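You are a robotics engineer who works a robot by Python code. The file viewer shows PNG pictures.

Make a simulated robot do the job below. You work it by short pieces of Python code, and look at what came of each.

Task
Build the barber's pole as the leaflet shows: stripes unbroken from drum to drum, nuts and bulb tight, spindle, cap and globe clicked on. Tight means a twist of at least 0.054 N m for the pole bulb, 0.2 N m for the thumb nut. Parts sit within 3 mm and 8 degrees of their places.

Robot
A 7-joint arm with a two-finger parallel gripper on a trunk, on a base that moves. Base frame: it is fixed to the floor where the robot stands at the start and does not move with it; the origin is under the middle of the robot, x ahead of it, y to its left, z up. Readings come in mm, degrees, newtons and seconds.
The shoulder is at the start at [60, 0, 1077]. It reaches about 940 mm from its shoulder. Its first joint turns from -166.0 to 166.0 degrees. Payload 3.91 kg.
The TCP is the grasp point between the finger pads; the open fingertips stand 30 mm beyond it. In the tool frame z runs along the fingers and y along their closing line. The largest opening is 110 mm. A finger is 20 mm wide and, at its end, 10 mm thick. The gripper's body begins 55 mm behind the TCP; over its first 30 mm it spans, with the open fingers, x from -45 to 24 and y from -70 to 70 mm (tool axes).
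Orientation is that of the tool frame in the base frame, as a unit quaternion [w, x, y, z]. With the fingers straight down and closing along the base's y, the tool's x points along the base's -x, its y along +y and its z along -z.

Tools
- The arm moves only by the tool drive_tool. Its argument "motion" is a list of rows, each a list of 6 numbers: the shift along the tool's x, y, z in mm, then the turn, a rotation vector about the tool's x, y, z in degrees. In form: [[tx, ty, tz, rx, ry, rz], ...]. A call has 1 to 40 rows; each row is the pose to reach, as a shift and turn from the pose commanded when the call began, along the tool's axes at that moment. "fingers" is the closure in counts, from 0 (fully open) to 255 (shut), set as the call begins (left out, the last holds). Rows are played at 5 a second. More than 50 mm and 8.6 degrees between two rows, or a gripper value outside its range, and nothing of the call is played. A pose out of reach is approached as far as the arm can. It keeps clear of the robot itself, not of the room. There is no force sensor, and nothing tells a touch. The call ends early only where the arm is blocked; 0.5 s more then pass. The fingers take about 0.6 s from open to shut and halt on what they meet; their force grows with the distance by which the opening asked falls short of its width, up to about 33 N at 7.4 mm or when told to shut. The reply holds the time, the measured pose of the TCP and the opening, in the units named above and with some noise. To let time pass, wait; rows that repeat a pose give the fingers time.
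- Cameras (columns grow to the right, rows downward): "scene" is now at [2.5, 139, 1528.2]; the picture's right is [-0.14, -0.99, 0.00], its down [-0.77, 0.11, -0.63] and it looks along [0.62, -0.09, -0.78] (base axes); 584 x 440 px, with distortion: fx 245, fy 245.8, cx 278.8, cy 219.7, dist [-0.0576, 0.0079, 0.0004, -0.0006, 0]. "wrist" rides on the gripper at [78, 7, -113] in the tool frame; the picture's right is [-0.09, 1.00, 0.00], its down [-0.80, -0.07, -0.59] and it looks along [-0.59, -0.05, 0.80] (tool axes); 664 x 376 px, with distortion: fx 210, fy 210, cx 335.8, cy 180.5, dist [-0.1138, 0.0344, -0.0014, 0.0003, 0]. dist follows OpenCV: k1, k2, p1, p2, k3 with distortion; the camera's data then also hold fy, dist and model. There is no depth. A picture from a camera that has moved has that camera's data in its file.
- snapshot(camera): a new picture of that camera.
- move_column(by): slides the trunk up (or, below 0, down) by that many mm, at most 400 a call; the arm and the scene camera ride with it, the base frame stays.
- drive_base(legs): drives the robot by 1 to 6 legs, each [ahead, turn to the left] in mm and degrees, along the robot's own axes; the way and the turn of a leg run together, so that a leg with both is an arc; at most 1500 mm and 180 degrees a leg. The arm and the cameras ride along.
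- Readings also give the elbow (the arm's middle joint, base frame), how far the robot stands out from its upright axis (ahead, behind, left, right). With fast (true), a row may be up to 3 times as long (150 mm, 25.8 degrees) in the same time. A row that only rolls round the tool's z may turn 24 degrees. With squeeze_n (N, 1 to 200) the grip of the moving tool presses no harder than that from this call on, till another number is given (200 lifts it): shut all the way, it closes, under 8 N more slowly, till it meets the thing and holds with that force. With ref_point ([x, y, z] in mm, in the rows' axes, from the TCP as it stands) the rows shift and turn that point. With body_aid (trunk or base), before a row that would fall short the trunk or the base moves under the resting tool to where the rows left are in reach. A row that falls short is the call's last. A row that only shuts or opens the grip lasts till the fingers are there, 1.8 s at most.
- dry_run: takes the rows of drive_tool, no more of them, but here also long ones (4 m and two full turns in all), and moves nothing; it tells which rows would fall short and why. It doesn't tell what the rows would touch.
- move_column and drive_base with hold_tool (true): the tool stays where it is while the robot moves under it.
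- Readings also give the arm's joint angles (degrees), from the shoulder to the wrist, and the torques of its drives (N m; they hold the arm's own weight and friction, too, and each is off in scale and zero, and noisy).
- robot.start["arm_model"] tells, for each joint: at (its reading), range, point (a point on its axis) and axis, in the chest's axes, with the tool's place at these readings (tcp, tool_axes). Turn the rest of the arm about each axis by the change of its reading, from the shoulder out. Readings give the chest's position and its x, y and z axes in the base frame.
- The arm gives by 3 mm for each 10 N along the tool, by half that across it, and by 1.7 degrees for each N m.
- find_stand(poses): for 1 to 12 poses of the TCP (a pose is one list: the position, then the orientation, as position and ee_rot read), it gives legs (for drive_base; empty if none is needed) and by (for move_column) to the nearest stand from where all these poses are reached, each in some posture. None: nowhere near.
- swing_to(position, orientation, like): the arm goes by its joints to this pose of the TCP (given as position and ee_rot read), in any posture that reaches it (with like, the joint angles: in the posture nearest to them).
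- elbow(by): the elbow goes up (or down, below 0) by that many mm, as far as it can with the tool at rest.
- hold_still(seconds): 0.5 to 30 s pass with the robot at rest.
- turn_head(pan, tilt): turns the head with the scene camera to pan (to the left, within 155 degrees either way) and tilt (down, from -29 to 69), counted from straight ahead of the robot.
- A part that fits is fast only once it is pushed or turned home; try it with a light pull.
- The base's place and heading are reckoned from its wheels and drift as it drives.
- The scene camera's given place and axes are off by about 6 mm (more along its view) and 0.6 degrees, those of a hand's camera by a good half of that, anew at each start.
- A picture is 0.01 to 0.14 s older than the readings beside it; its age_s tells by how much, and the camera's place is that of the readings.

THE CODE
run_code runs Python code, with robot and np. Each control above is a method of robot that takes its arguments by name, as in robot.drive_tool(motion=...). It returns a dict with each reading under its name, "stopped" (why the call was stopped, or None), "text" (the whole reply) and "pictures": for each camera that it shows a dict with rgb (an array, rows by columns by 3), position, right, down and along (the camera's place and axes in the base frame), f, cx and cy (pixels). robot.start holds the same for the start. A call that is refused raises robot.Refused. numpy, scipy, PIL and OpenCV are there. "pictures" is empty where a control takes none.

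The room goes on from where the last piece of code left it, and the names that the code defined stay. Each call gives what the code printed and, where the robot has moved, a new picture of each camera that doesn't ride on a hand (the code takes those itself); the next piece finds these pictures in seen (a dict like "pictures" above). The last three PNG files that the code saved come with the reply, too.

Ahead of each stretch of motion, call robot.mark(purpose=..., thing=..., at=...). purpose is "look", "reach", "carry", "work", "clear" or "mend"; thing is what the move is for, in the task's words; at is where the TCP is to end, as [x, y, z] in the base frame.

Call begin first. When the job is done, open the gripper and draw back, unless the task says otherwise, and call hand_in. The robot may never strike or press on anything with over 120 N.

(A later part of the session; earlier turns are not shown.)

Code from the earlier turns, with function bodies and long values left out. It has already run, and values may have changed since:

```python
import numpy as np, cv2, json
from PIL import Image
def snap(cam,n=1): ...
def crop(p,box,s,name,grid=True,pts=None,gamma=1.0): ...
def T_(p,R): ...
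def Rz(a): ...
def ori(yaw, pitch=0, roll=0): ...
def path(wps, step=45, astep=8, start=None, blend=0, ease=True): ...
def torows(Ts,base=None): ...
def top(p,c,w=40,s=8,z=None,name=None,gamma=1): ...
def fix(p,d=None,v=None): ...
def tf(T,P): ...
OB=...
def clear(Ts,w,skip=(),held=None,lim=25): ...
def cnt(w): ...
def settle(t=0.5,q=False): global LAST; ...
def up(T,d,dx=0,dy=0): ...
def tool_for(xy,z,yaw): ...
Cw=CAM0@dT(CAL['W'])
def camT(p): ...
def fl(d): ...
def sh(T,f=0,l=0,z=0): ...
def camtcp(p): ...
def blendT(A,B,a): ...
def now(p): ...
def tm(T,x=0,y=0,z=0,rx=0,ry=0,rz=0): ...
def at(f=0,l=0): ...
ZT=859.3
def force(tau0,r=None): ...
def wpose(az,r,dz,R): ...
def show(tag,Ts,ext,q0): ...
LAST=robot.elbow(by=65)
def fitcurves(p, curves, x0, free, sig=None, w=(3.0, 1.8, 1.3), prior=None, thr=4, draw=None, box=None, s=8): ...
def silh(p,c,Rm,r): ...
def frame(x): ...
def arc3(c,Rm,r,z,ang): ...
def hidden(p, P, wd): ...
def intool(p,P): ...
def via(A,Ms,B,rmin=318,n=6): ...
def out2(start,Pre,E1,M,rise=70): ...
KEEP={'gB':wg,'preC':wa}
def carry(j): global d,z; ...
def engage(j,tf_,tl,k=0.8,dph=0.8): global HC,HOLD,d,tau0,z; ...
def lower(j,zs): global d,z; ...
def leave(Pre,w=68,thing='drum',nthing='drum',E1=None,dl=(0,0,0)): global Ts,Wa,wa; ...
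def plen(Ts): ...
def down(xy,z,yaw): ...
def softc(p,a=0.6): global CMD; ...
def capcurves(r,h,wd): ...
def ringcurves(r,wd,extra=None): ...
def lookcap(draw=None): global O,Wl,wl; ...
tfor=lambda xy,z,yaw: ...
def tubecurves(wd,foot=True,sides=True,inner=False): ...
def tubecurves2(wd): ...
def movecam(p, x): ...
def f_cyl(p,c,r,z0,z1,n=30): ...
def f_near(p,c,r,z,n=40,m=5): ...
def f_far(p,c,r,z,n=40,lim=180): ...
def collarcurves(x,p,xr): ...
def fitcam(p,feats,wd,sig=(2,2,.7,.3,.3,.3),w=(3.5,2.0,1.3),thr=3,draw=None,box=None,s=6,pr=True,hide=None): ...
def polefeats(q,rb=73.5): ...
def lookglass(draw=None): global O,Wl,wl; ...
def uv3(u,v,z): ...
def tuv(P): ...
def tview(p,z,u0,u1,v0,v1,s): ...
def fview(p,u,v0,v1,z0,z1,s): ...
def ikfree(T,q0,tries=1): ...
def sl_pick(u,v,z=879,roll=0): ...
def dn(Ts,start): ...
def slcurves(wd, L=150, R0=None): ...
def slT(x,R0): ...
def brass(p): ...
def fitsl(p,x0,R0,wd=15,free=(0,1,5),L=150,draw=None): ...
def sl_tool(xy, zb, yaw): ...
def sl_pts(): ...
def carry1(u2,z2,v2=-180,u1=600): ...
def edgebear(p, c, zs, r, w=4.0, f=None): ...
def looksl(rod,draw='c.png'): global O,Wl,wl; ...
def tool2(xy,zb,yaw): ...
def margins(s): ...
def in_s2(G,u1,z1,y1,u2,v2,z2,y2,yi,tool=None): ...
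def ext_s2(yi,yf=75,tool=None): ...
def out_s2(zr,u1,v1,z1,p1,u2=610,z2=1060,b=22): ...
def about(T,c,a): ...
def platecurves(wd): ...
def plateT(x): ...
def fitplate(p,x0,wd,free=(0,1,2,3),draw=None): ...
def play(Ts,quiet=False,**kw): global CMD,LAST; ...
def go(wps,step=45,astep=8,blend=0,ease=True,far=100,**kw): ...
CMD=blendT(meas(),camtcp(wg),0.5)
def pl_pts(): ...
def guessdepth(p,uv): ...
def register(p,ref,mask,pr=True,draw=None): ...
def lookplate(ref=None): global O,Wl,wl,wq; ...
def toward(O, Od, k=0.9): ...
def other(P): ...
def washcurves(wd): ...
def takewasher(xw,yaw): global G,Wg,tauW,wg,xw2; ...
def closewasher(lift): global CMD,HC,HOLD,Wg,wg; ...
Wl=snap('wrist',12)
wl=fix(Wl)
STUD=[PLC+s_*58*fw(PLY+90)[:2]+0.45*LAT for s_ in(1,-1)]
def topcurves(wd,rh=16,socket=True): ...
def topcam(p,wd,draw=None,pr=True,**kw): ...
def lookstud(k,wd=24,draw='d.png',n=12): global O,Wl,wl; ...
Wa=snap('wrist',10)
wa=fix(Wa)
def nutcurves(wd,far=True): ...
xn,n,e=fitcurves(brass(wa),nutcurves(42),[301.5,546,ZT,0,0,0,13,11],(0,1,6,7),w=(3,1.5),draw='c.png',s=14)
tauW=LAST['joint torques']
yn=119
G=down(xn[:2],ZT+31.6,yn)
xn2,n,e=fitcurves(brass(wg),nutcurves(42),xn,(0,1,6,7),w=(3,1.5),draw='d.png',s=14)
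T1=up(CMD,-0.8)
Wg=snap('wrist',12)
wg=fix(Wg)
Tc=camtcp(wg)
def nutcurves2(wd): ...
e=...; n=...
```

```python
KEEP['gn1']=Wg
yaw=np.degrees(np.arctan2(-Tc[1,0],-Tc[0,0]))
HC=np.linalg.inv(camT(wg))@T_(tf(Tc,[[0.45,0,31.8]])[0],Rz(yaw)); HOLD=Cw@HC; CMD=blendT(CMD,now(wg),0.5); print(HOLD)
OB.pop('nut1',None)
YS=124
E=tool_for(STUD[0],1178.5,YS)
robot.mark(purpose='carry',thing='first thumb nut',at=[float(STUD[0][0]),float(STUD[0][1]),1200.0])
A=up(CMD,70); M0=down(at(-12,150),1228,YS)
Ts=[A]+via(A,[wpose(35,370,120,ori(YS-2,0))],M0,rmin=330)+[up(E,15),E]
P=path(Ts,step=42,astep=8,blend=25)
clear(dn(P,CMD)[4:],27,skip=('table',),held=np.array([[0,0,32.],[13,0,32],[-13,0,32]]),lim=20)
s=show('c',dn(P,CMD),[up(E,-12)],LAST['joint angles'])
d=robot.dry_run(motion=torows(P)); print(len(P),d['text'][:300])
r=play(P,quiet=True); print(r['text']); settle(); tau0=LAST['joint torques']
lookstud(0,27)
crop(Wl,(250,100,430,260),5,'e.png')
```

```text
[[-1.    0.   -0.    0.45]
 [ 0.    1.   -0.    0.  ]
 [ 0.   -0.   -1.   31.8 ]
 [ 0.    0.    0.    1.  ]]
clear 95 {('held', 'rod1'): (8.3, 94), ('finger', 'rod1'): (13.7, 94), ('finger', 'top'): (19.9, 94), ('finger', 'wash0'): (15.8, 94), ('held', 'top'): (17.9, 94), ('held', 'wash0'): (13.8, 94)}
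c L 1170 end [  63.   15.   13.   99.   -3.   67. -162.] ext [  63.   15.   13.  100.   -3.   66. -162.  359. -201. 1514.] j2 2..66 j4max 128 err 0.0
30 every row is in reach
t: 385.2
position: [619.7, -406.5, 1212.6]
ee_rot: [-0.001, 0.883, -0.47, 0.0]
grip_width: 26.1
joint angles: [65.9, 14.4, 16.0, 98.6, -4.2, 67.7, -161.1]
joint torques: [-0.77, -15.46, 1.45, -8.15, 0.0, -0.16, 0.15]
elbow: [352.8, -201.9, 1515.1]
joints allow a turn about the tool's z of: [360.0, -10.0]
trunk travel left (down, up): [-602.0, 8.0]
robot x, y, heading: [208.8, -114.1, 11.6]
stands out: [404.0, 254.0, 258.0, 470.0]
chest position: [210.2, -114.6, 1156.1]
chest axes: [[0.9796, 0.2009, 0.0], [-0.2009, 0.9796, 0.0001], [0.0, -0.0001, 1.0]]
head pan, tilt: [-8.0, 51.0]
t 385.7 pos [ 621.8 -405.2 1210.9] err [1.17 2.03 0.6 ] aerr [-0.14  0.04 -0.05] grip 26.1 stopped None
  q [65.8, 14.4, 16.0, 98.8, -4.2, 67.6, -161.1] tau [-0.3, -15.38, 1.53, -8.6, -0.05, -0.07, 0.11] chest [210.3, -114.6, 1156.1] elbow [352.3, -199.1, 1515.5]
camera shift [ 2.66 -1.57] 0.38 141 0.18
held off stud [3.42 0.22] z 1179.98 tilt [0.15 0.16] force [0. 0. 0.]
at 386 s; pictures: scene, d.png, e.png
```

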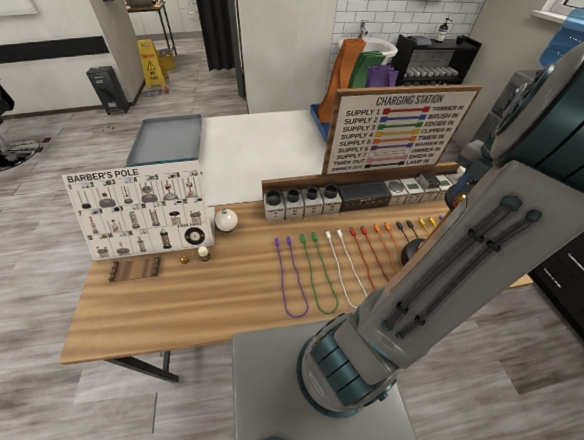

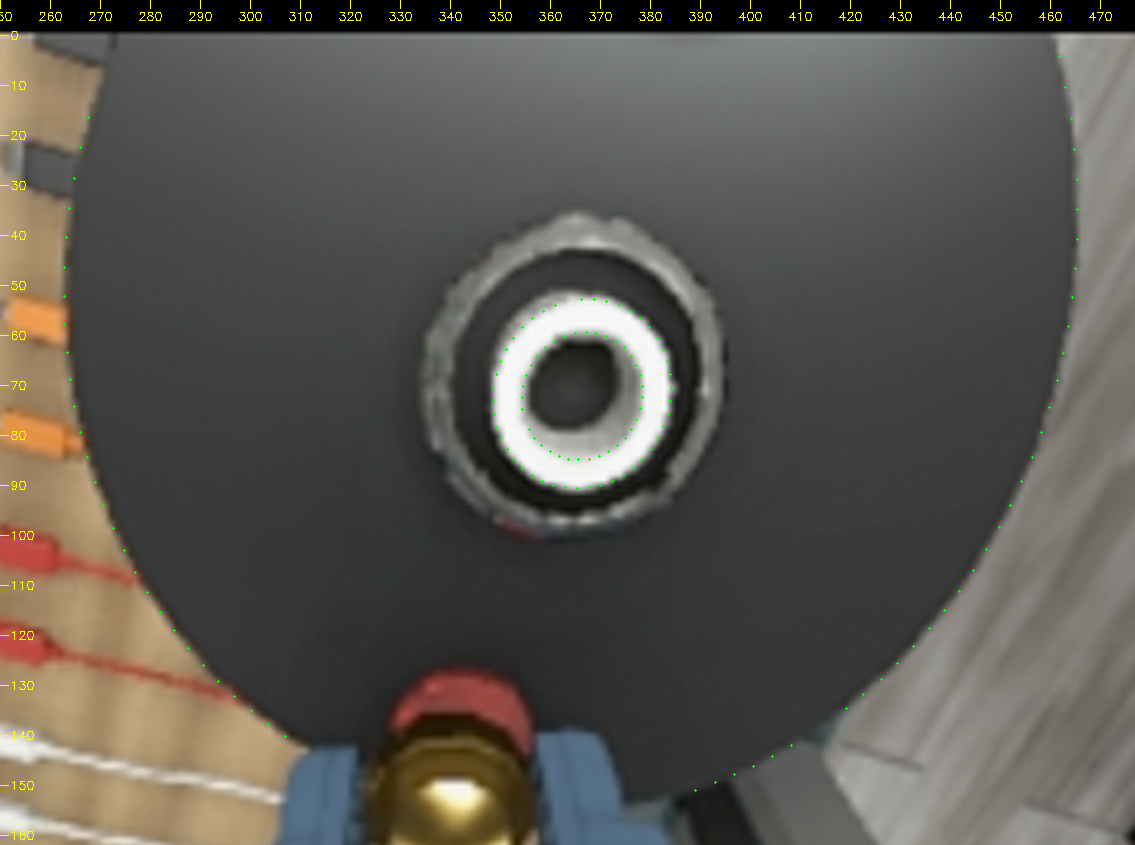

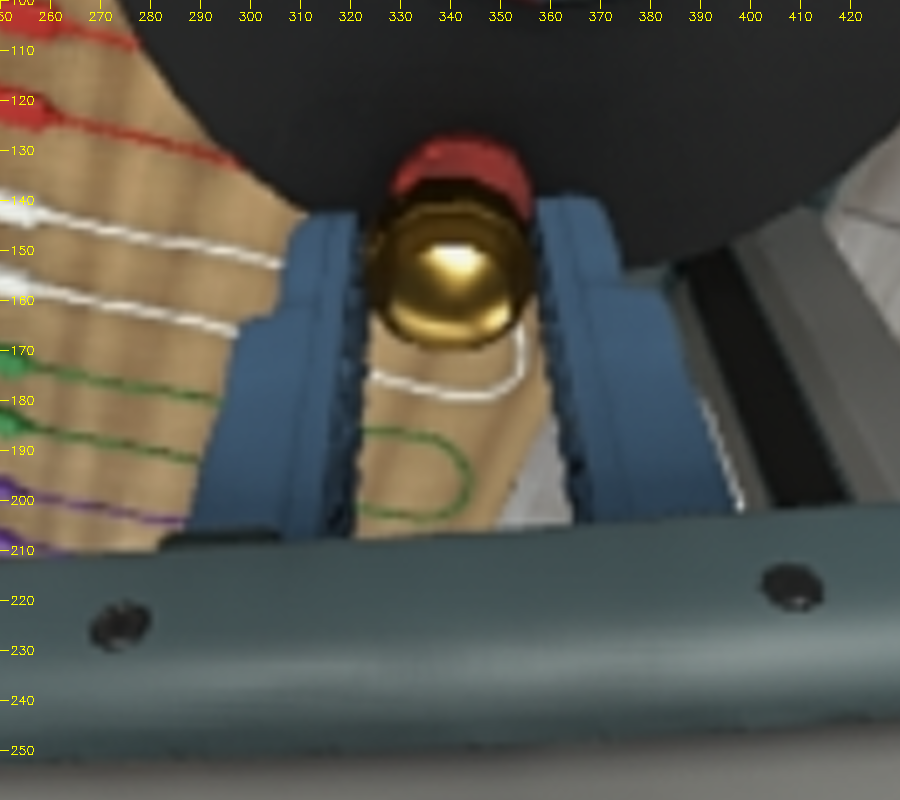

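```python
def washref(p,k,wd=27,draw='d.png'):
    def curves(x,p,xr):
        c,Rm=frame(x); xm=x if xr is None else xr; a0,ha,dz=silh(p,*frame(xm),12)
        P,T=arc3(c,Rm,11.9,0.3,a0+np.linspace(-80,80,40)); m=np.ones(40,bool)
        if xr is None:
            Q=tf(np.linalg.inv(camtcp(p)),P); o=Cw[:3,3]; t=(31.8-o[2])/(Q[:,2]-o[2]); S_=o+(Q-o)*t[:,None]; m=(np.hypot(S_[:,0],S_[:,1])>14.8)&~hidden(p,P,wd)
        return [(P,T,m)]
    xx,n,e=fitcurves(p,curves,[*STUD[k],1160.2,0,0,0],(0,1),w=(3,1.5),draw=draw,s=14); print('washer off stud',fl(xx[:2]-STUD[k]),n,e); return xx
washref(wl,0)
a=crop(KEEP['gn1'],(315,120,365,180),12,None,gamma=0.7); b=crop(Wl,(315,120,365,180),12,None,gamma=0.7); Image.fromarray(np.hstack([a,b])).save('c.png')
```

```text
washer off stud [0.92 0.47] 36 0.20501331767760345
at 386 s; pictures: d.png, c.png
```

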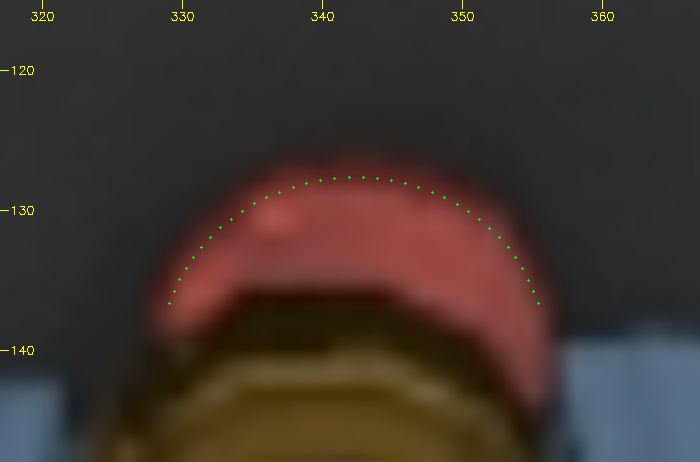

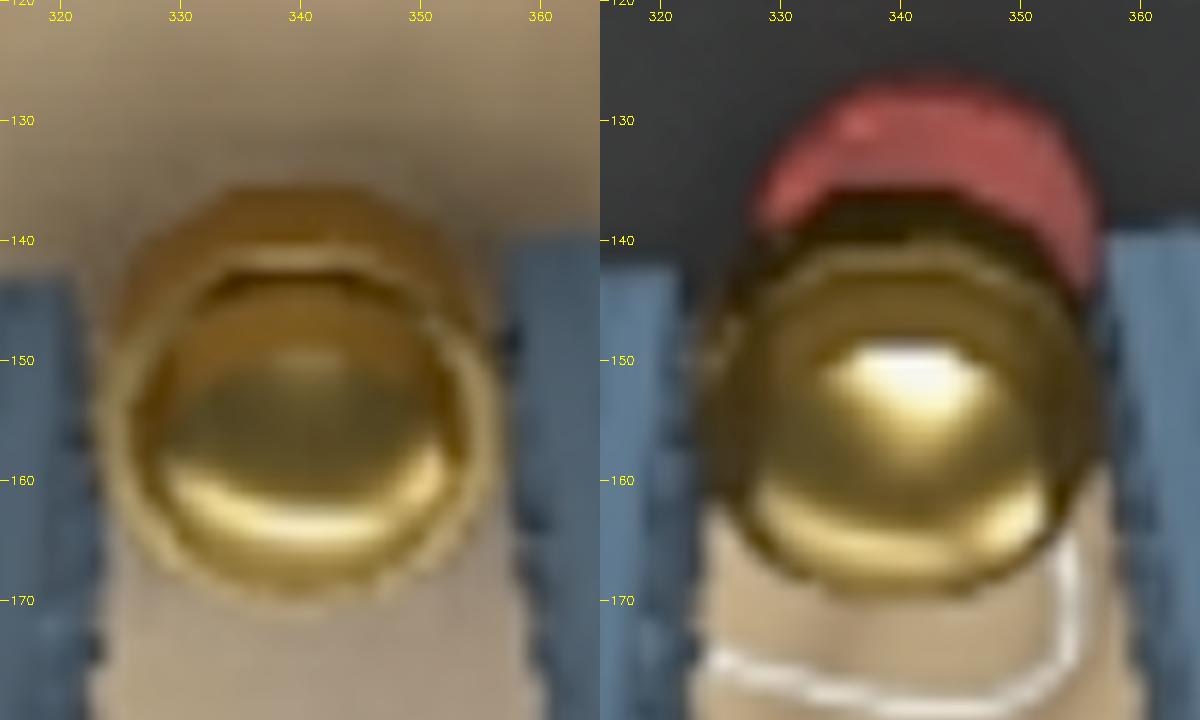

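```python
T2=sh(CMD,-2.7,0.0,-6.5)
play([blendT(CMD,T2,0.6),T2],quiet=True); settle(); lookstud(0,27); washref(wl,0,draw='e.png'); tau0=LAST['joint torques']
```

```text
t 387.1 pos [ 617.9 -408.2 1205.6] err [-0.13 -0.25  1.8 ] aerr [-0.19 -0.06 -0.05] grip 26.1 stopped None
  q [66.1, 14.5, 15.8, 99.6, -4.2, 66.6, -161.5] tau [-0.27, -15.25, 1.6, -8.76, -0.03, -0.08, 0.09] chest [210.3, -114.5, 1156.1] elbow [352.0, -202.8, 1517.3]
camera shift [ 3.09 -0.51] 0.53 143 0.2
held off stud [-0.16 -1.37] z 1173.78 tilt [0.04 0.17] force [ 0.19 -0.19 -0.08]
washer off stud [1.41 1.04] 15 0.30362909948582173
at 387 s; pictures: scene, d.png, e.png
```

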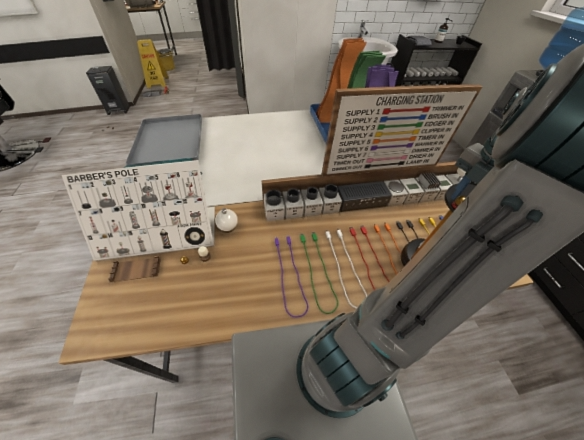

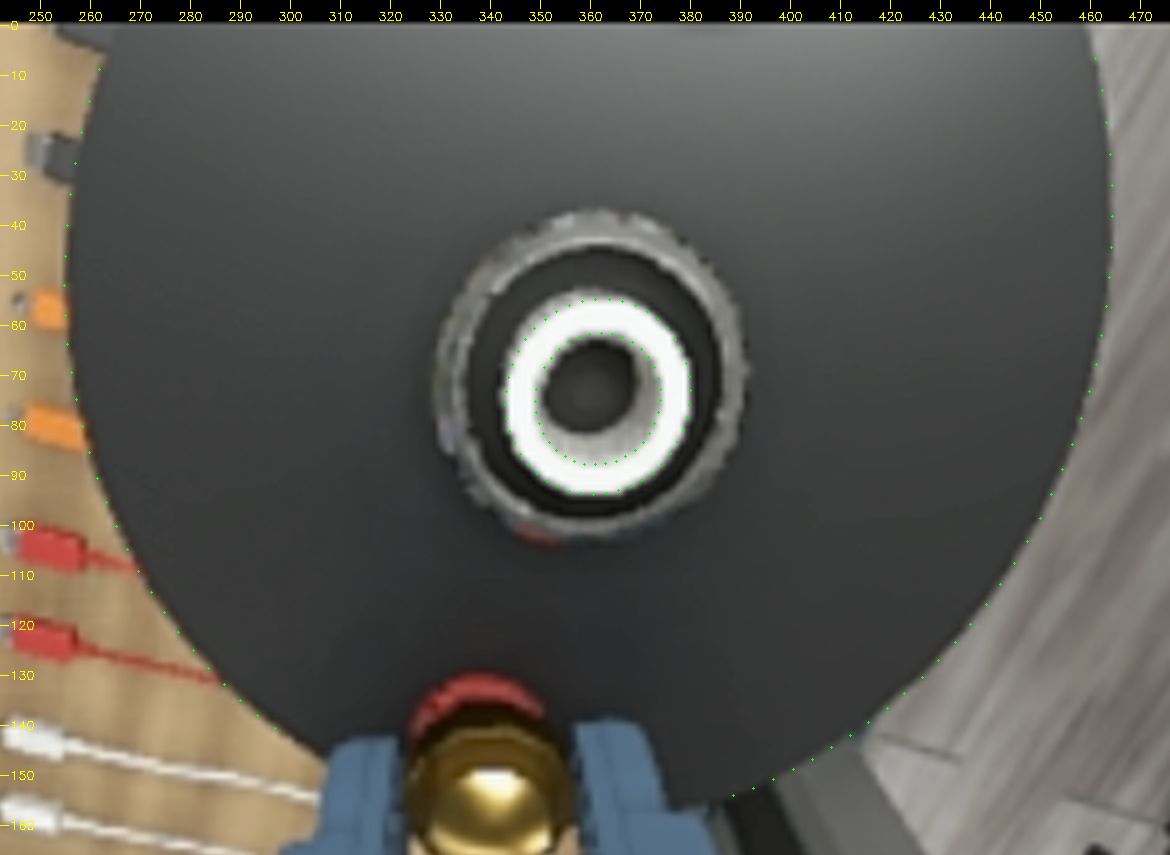

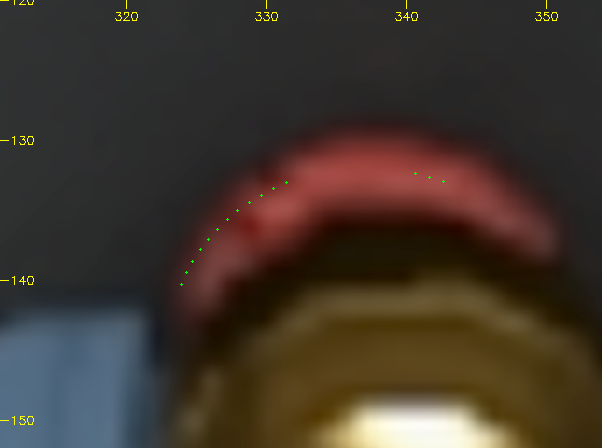

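```python
T1=sh(CMD,0.5,1.2,-1.8); T2=sh(CMD,0.5,1.2,-6.5)
play([T1,T2],quiet=True); settle(); lookstud(0,27); print(LAST['joint torques'])
```

```text
t 388.3 pos [ 619.9 -407.9 1201.9] err [ 1.71 -1.24  4.6 ] aerr [-0.3  -0.01 -0.05] grip 26.0 stopped None
  q [65.9, 14.8, 15.8, 99.8, -4.3, 66.2, -161.2] tau [-1.05, -10.67, 2.06, -5.92, 0.24, -0.49, 0.12] chest [209.9, -114.1, 1156.2] elbow [354.5, -202.0, 1517.6]
camera shift [ 2.8  -0.69] 1.75 141 0.19
held off stud [ 0.7  -0.57] z 1171.02 tilt [0.06 0.31] force [  2.37  -0.59 -10.04]
[-1.05, -10.67, 2.06, -5.92, 0.24, -0.49, 0.12]
at 388 s; pictures: scene, d.png
```

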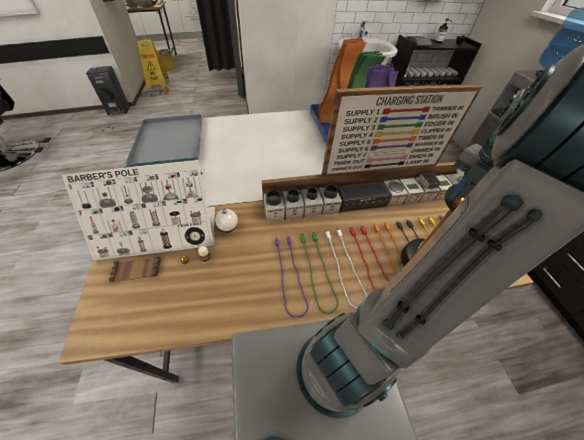

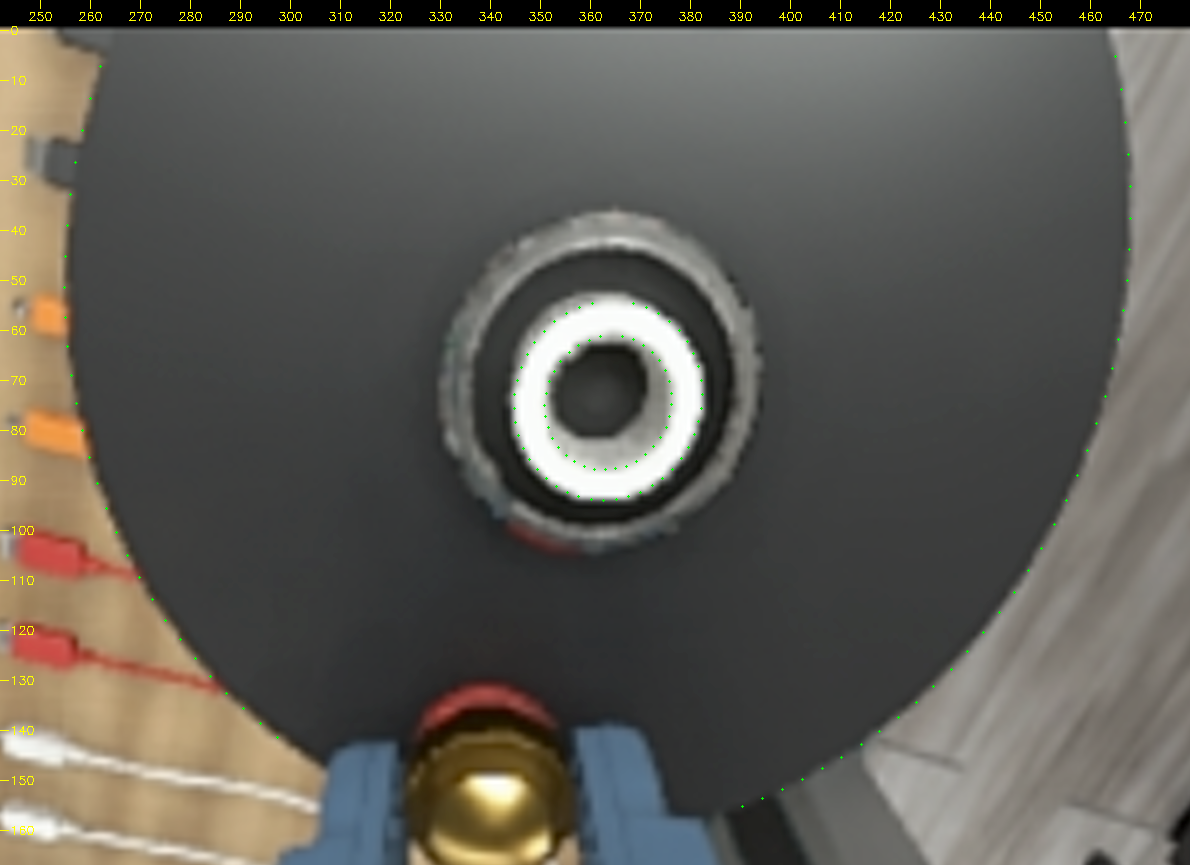

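```python
robot.mark(purpose='work',thing='first thumb nut',at=[float(STUD[0][0]),float(STUD[0][1]),1196.0])
TURN=0
def screw(deg,dz=0,step=24,f=0,l=0,**kw):
    global TURN
    n=int(np.ceil(abs(deg)/step-1e-6)); B=CMD.copy()
    r=play([sh(tm(B,rz=deg*k/n),f*k/n,l*k/n,-dz*k/n) for k in range(1,n+1)],quiet=True,**kw); TURN+=deg
    print('turn',TURN,'tau',r['joint torques'],'q7',r['joint angles'][6],'grip',r['grip_width'],'z',r['position'][2]); return r
try:
    screw(115,0.5,step=23)
except robot.Refused as ex:
    print('refused',ex); screw(115,0,step=23)
settle(); lookstud(0,27)
```

```text
turn 115 tau [-0.32, -11.79, 0.47, -4.82, -0.07, 0.79, 0.19] q7 -51.0 grip 26.1 z 1202.6
t 390.3 pos [ 619.4 -407.9 1202.6] err [ 1.21 -1.24  5.8 ] aerr [-0.17 -0.11  0.29] grip 26.0 stopped None
  q [51.7, 14.3, -1.3, 99.8, 0.7, 65.8, -51.0] tau [0.11, -11.79, 0.51, -5.05, -0.09, 0.74, 0.12] chest [211.4, -114.4, 1156.3] elbow [369.6, -185.3, 1516.1]
camera shift [-0.26  1.13] 1.67 133 0.18
held off stud [-0.12  0.44] z 1170.51 tilt [-0.04 -0.28] force [-3.17  2.51 -7.69]
at 390 s; pictures: scene, d.png
```

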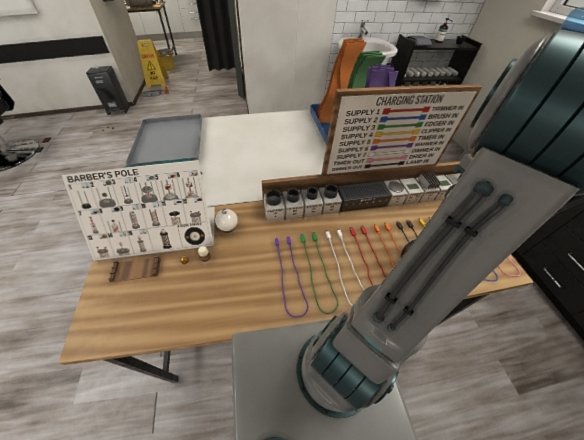

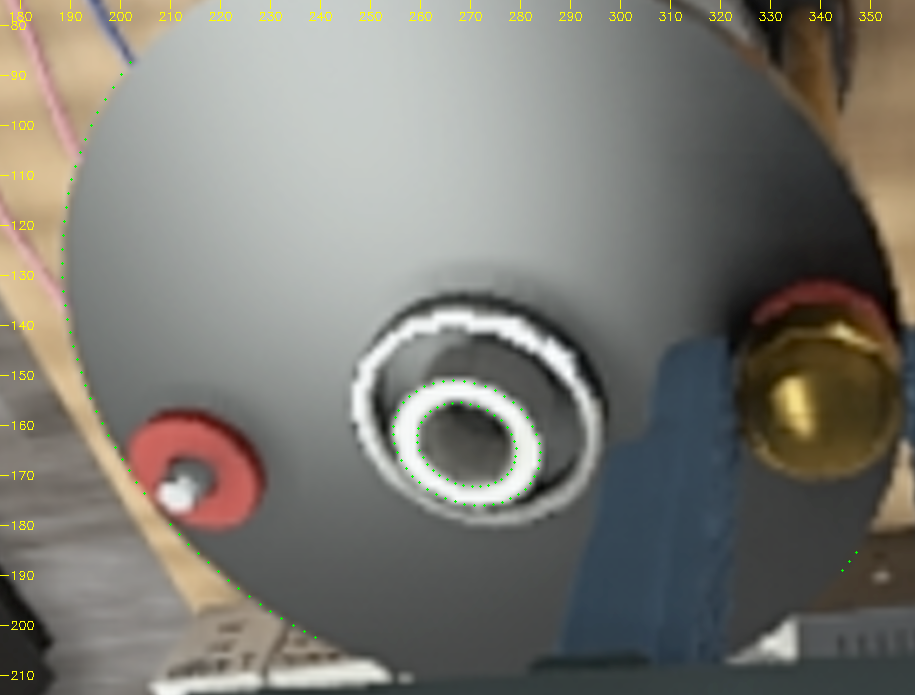

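```python
KEEP['n1_115']=Wl
screw(115,0.5,step=23)
settle(); lookstud(0,27)
```

```text
turn 230 tau [-1.06, -11.26, 0.51, -4.66, 0.16, 0.11, 0.17] q7 59.8 grip 26.1 z 1201.1
t 392.1 pos [ 618.9 -408.3 1201.1] err [ 0.71 -1.64  4.8 ] aerr [-0.41 -0.24  0.31] grip 26.0 stopped None
  q [37.3, 15.0, -18.7, 99.9, 5.2, 65.8, 59.8] tau [-0.82, -10.91, 0.95, -4.92, 0.29, 0.23, 0.14] chest [211.0, -114.4, 1156.3] elbow [382.3, -168.4, 1517.0]
camera shift [3.11 3.31] 3.09 15 0.1
held off stud [0.73 3.41] z 1172.28 tilt [-0.45  0.  ] force [-0.71  1.38 -9.79]
at 392 s; pictures: scene, d.png
```

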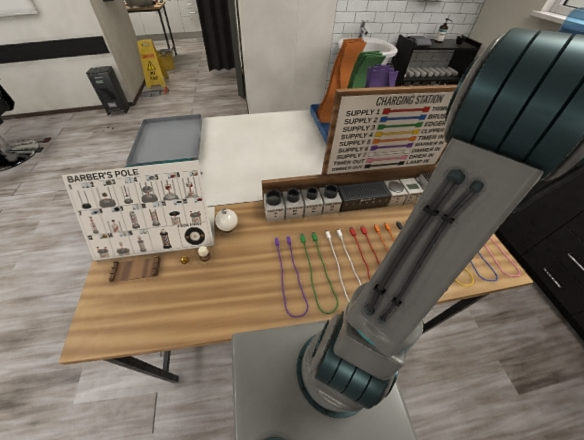

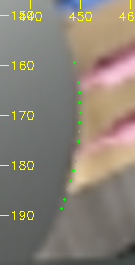

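```python
KEEP['n1_230']=Wl
crop(Wl,(220,90,470,220),5,'e.png',gamma=0.7)
a=crop(KEEP['n1_115'],(315,120,365,180),12,None,gamma=0.7); b=crop(Wl,(315,120,365,180),12,None,gamma=0.7); Image.fromarray(np.hstack([a,b])).save('c.png')
print(camtcp(fix(KEEP['n1_115']))[:3,3],camtcp(fix(Wl))[:3,3])
```

```text
[ 621.5  -408.09 1200.64] [ 618.32 -408.37 1201.  ]
at 392 s; pictures: e.png, c.png
```

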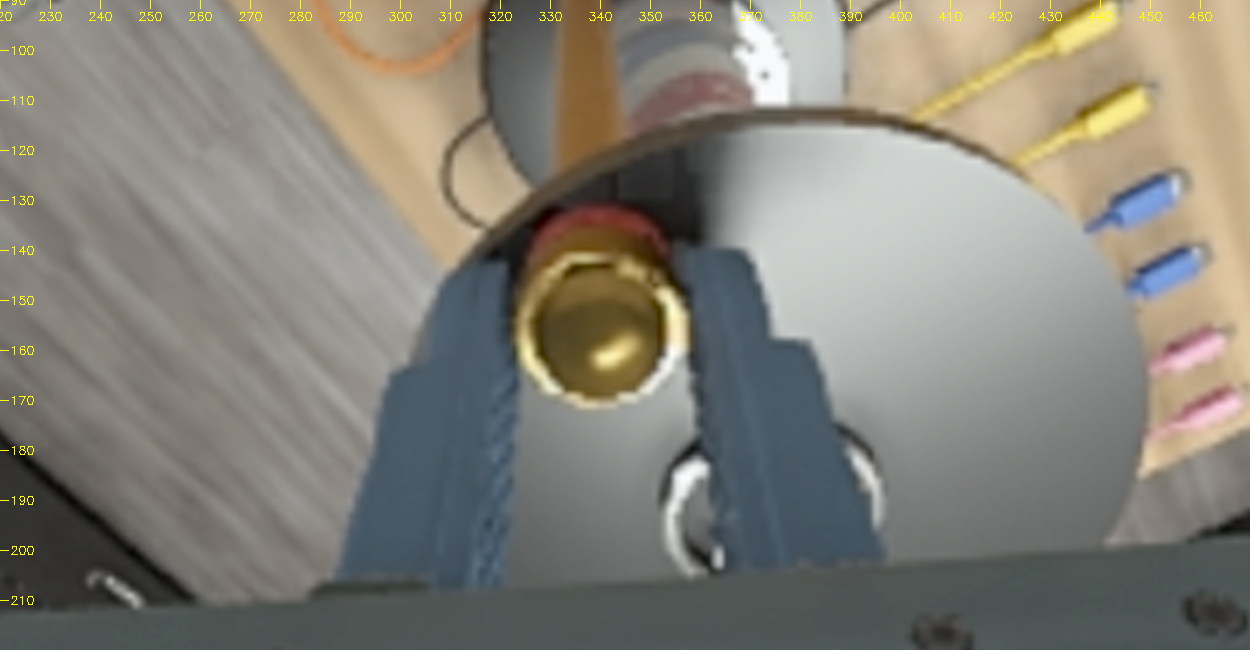

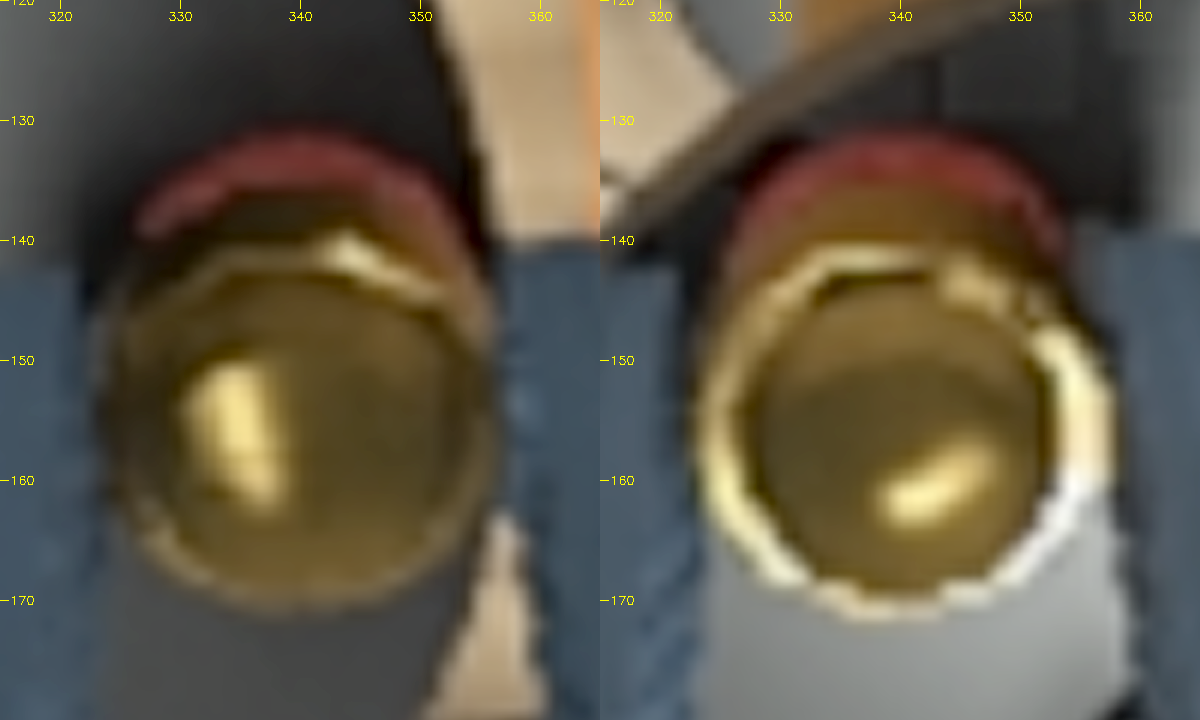

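```python
r=screw(48,0.25,step=24)
if r['joint torques'][6]<0.3:
    r=screw(60,0.25,step=20)
print(r['text'])
settle(); lookstud(0,27)
KEEP['n1_338']=Wl
a=crop(KEEP['n1_115'],(315,120,365,180),12,None,gamma=0.7); b=crop(Wl,(315,120,365,180),12,None,gamma=0.7); Image.fromarray(np.hstack([a,b])).save('c.png')
```

```text
turn 278 tau [-1.47, -10.82, 0.98, -5.58, 0.57, -0.21, 0.14] q7 106.6 grip 26.1 z 1200.8
turn 338 tau [-0.93, -10.75, -0.42, -6.58, 0.18, -0.43, 0.15] q7 163.7 grip 26.0 z 1200.5
t: 394.0
position: [617.6, -408.3, 1200.5]
ee_rot: [-0.001, 0.957, -0.291, 0.0]
grip_width: 26.0
joint angles: [25.0, 16.6, -33.9, 100.0, 10.1, 66.5, 163.7]
joint torques: [-0.93, -10.75, -0.42, -6.58, 0.18, -0.43, 0.15]
elbow: [398.6, -155.8, 1512.2]
joints allow a turn about the tool's z of: [10.0, -350.0]
trunk travel left (down, up): [-602.0, 8.0]
robot x, y, heading: [208.9, -114.1, 11.6]
stands out: [414.0, 254.0, 258.0, 456.0]
chest position: [209.3, -113.0, 1156.4]
chest axes: [[0.9795, 0.2012, 0.0004], [-0.2012, 0.9795, -0.0004], [-0.0005, 0.0003, 1.0]]
head pan, tilt: [-8.0, 51.0]
t 394.5 pos [ 617.6 -408.3 1200.5] err [-0.59 -1.64  4.7 ] aerr [-0.19 -0.04  0.03] grip 26.0 stopped None
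  q [25.0, 16.6, -33.9, 100.0, 10.1, 66.5, 163.7] tau [-0.43, -11.21, -0.35, -6.77, 0.12, -0.46, 0.13] chest [209.3, -112.9, 1156.4] elbow [398.6, -155.8, 1512.2]
camera shift [ 3.49 -1.15] 0.97 143 0.11
held off stud [ 1.14 -0.4 ] z 1169.69 tilt [-0.04  0.19] force [-0.14 -2.85 -8.65]
at 394 s; pictures: scene, d.png, c.png
```

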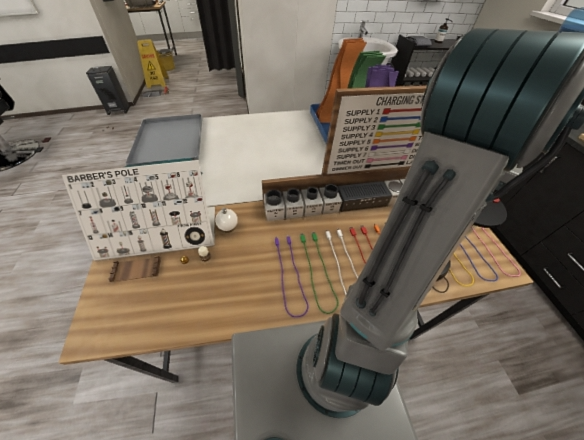

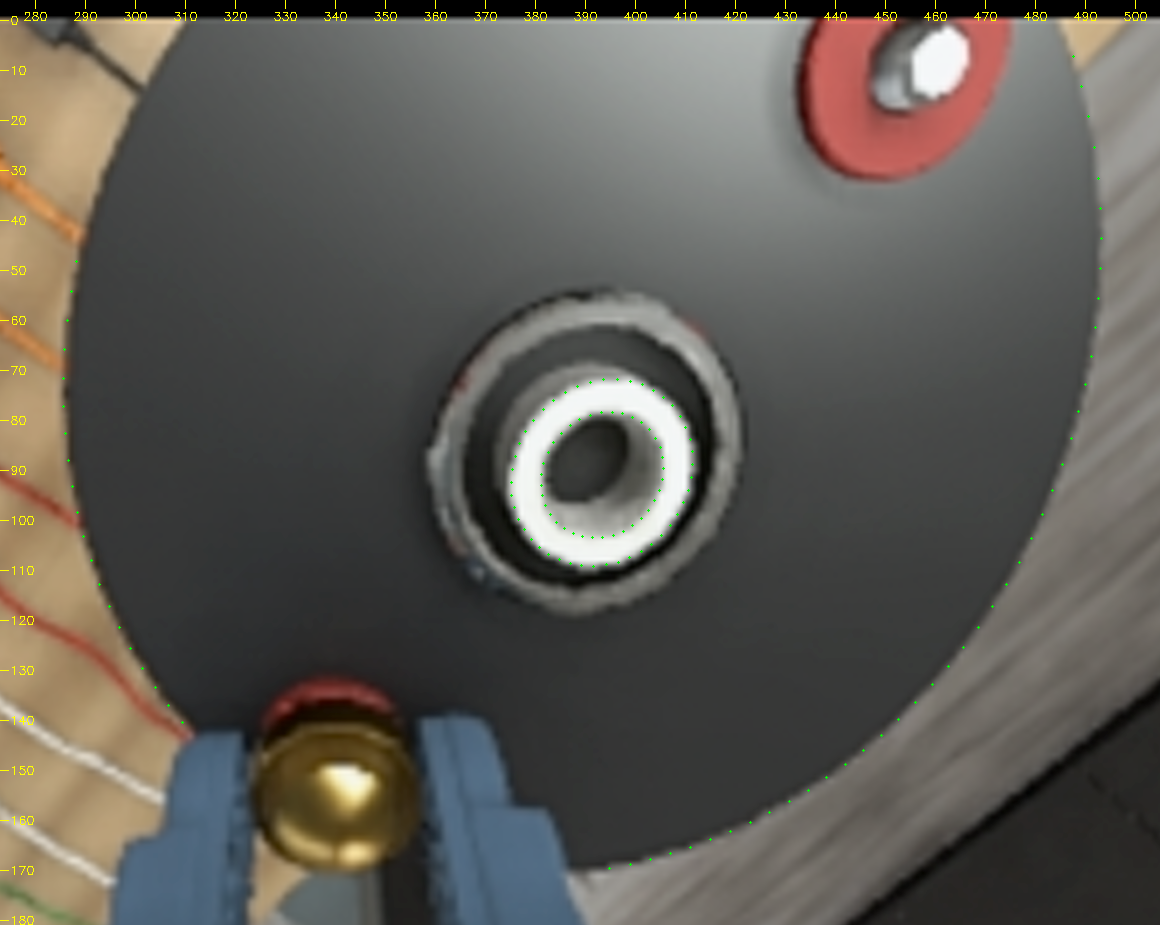

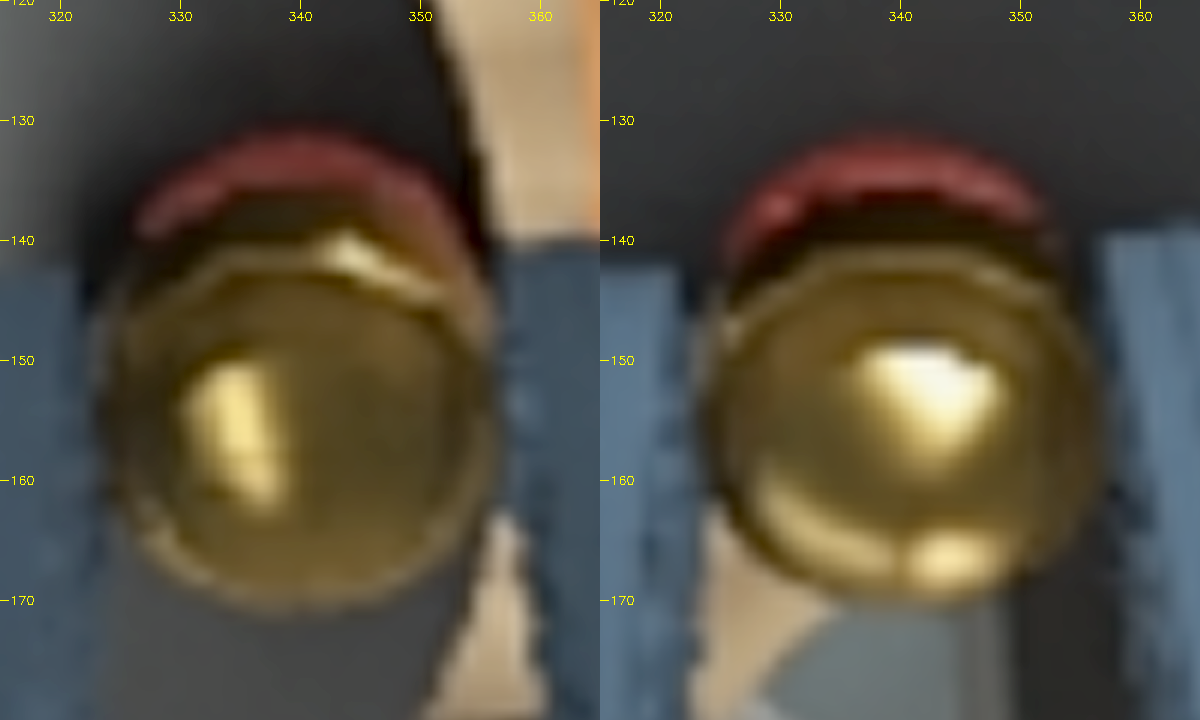

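```python
def unwind(deg,dz=0):
    B=CMD.copy(); n=int(np.ceil(abs(deg)/24-1e-6))
    return play([up(tm(B,rz=-deg*k/n),dz*k/n) for k in range(1,n+1)],quiet=True)
play([up(CMD,2.6)]*2,fingers=cnt(38),quiet=True); print(LAST['grip_width'])
assert LAST['grip_width']>33
r=unwind(330); settle(); tau0=LAST['joint torques']
lookstud(0,38)
Wg=Wl
for q in (wl,brass(wl)):
    xn3,n,e=fitcurves(q,nutcurves2(38),[*STUD[0],1169.7,0,0,0,13.2,10],(0,1),w=(2.5,1.5),draw='e.png',s=14); print(fl(xn3[:2]-STUD[0]),n,e,'in tool',intool(wl,xn3[:3]))
a=crop(KEEP['n1_338'],(310,120,370,180),10,None,gamma=0.7); b=crop(Wl,(310,120,370,180),10,None,gamma=0.7); Image.fromarray(np.hstack([a,b])).save('c.png')
```

```text
38.1
t 399.0 pos [ 619.2 -407.1 1198.1] err [ 1.01 -0.44 -0.3 ] aerr [-0.08  0.13  0.25] grip 38.1 stopped None
  q [63.3, 14.8, 12.6, 100.0, -3.4, 65.9, -154.3] tau [-0.37, -15.08, 1.33, -8.27, -0.03, -0.1, 0.16] chest [210.5, -112.7, 1156.6] elbow [356.6, -196.9, 1514.2]
camera shift [ 2.9  -1.82] 0.26 133 0.2
held off stud [ 0.81 -0.83] z 1167.76 tilt [0.25 0.07] force [0. 0. 0.]
[ 0.6  -0.42] 41 0.19692272935213312 in tool [-0.    0.13 29.86]
[ 0.7  -0.37] 44 0.28418575703626575 in tool [-0.03  0.03 29.86]
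at 399 s; pictures: scene, d.png, e.png, c.png
```

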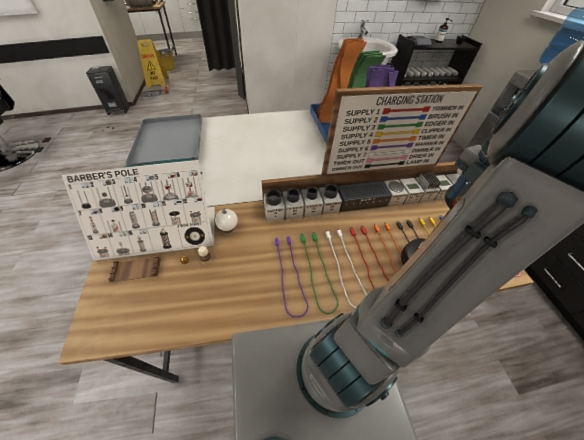

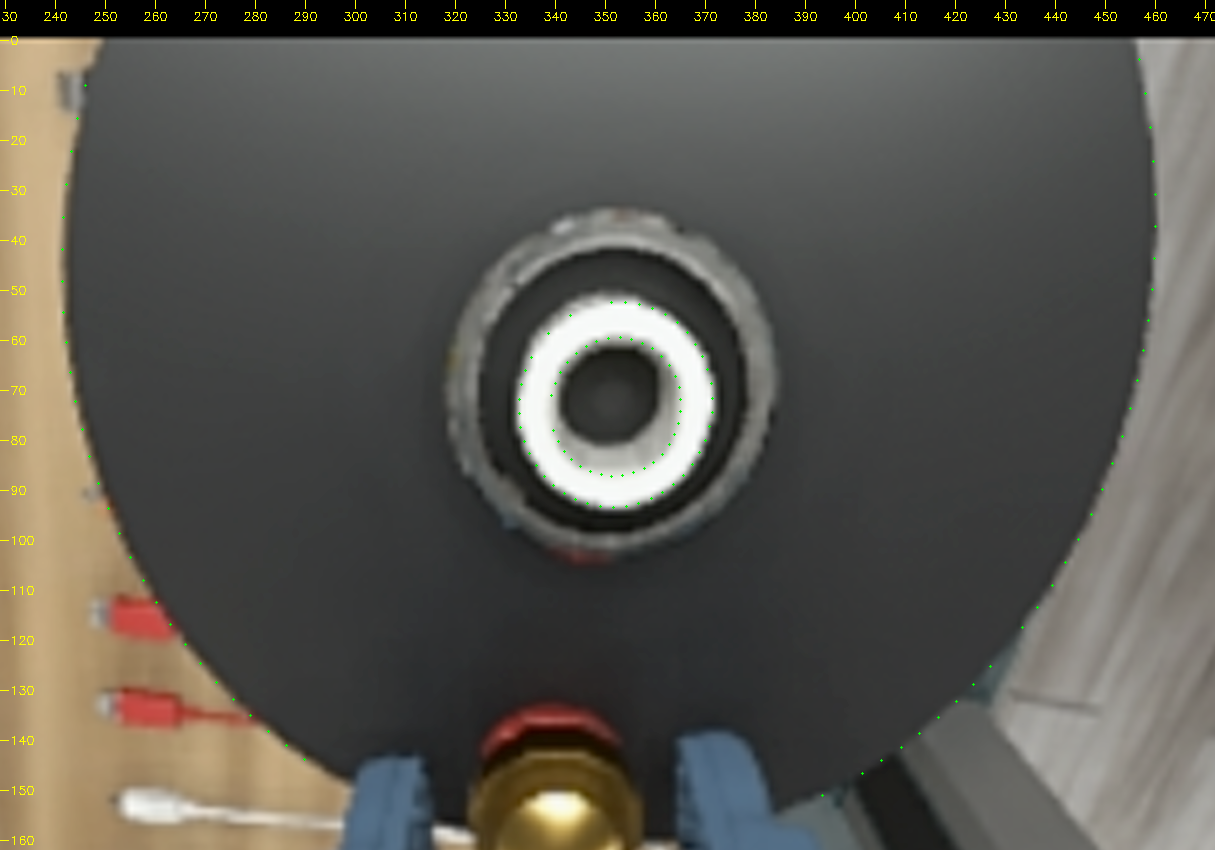

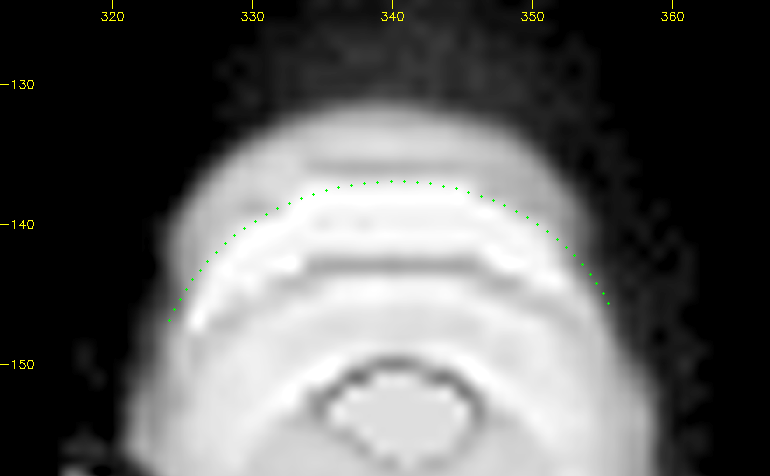

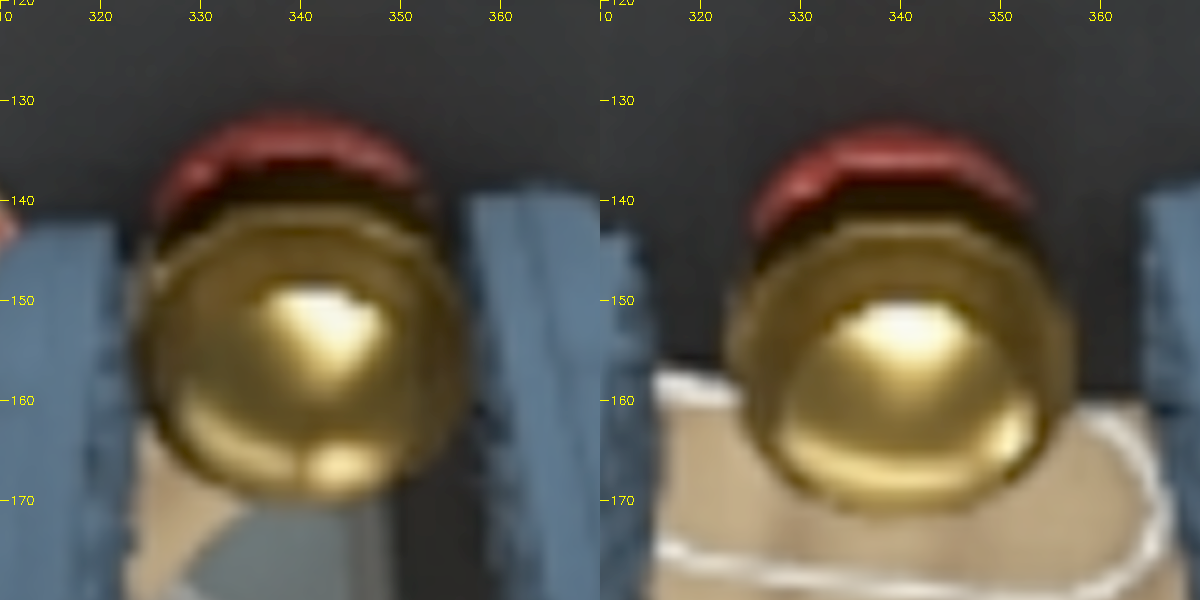

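```python
play([up(CMD,0.3)]*2,fingers=255,squeeze_n=18,quiet=True); print(LAST['grip_width'],force(tau0))
def stroke(total,chunk=72,lim=0.33,pitch=1.5):
    done=0
    while done<total-1e-6:
        d=min(chunk,total-done); r=screw(d,pitch*d/360); done+=d; print('   F',force(tau0))
        if r['joint torques'][6]>lim: return True
    return False
tight=stroke(336)
settle(); lookstud(0,27); print(tight)
```

```text
26.3 [ 0.03 -0.03 -0.15]
turn 410 tau [0.36, -14.44, -0.04, -7.3, -0.27, 0.34, 0.19] q7 -85.0 grip 26.3 z 1199.4
   F [-2.76  0.49 -1.4 ]
turn 482 tau [0.45, -14.65, -0.63, -7.23, -0.25, 0.56, 0.16] q7 -15.3 grip 26.3 z 1199.2
   F [-3.71  1.03 -0.89]
turn 554 tau [-0.09, -14.41, 0.27, -8.38, 0.18, 0.2, 0.08] q7 54.5 grip 26.3 z 1199.8
   F [-0.87 -0.06 -0.66]
turn 626 tau [-0.15, -13.73, 0.09, -8.25, 0.25, 0.05, 0.1] q7 123.5 grip 26.3 z 1199.6
   F [-0.43 -0.82 -1.96]
turn 674 tau [-0.45, -13.57, -0.71, -8.34, -0.1, -0.01, 0.14] q7 168.9 grip 26.3 z 1199.1
   F [-1.04 -1.46 -2.01]
t 405.4 pos [ 618.3 -408.5 1199.1] err [ 0.11 -1.84  1.8 ] aerr [-0.08 -0.09  0.23] grip 26.3 stopped None
  q [23.5, 16.9, -35.9, 100.3, 10.9, 66.3, 168.8] tau [-0.23, -13.92, -0.84, -8.19, -0.07, -0.13, 0.04] chest [210.5, -112.7, 1156.8] elbow [400.7, -150.6, 1512.6]
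camera shift [ 3.01 -0.5 ] 1.82 140 0.11
held off stud [ 1.24 -0.8 ] z 1167.69 tilt [-0.17  0.23] force [-1.25 -1.66 -1.69]
False
at 405 s; pictures: scene, d.png
```

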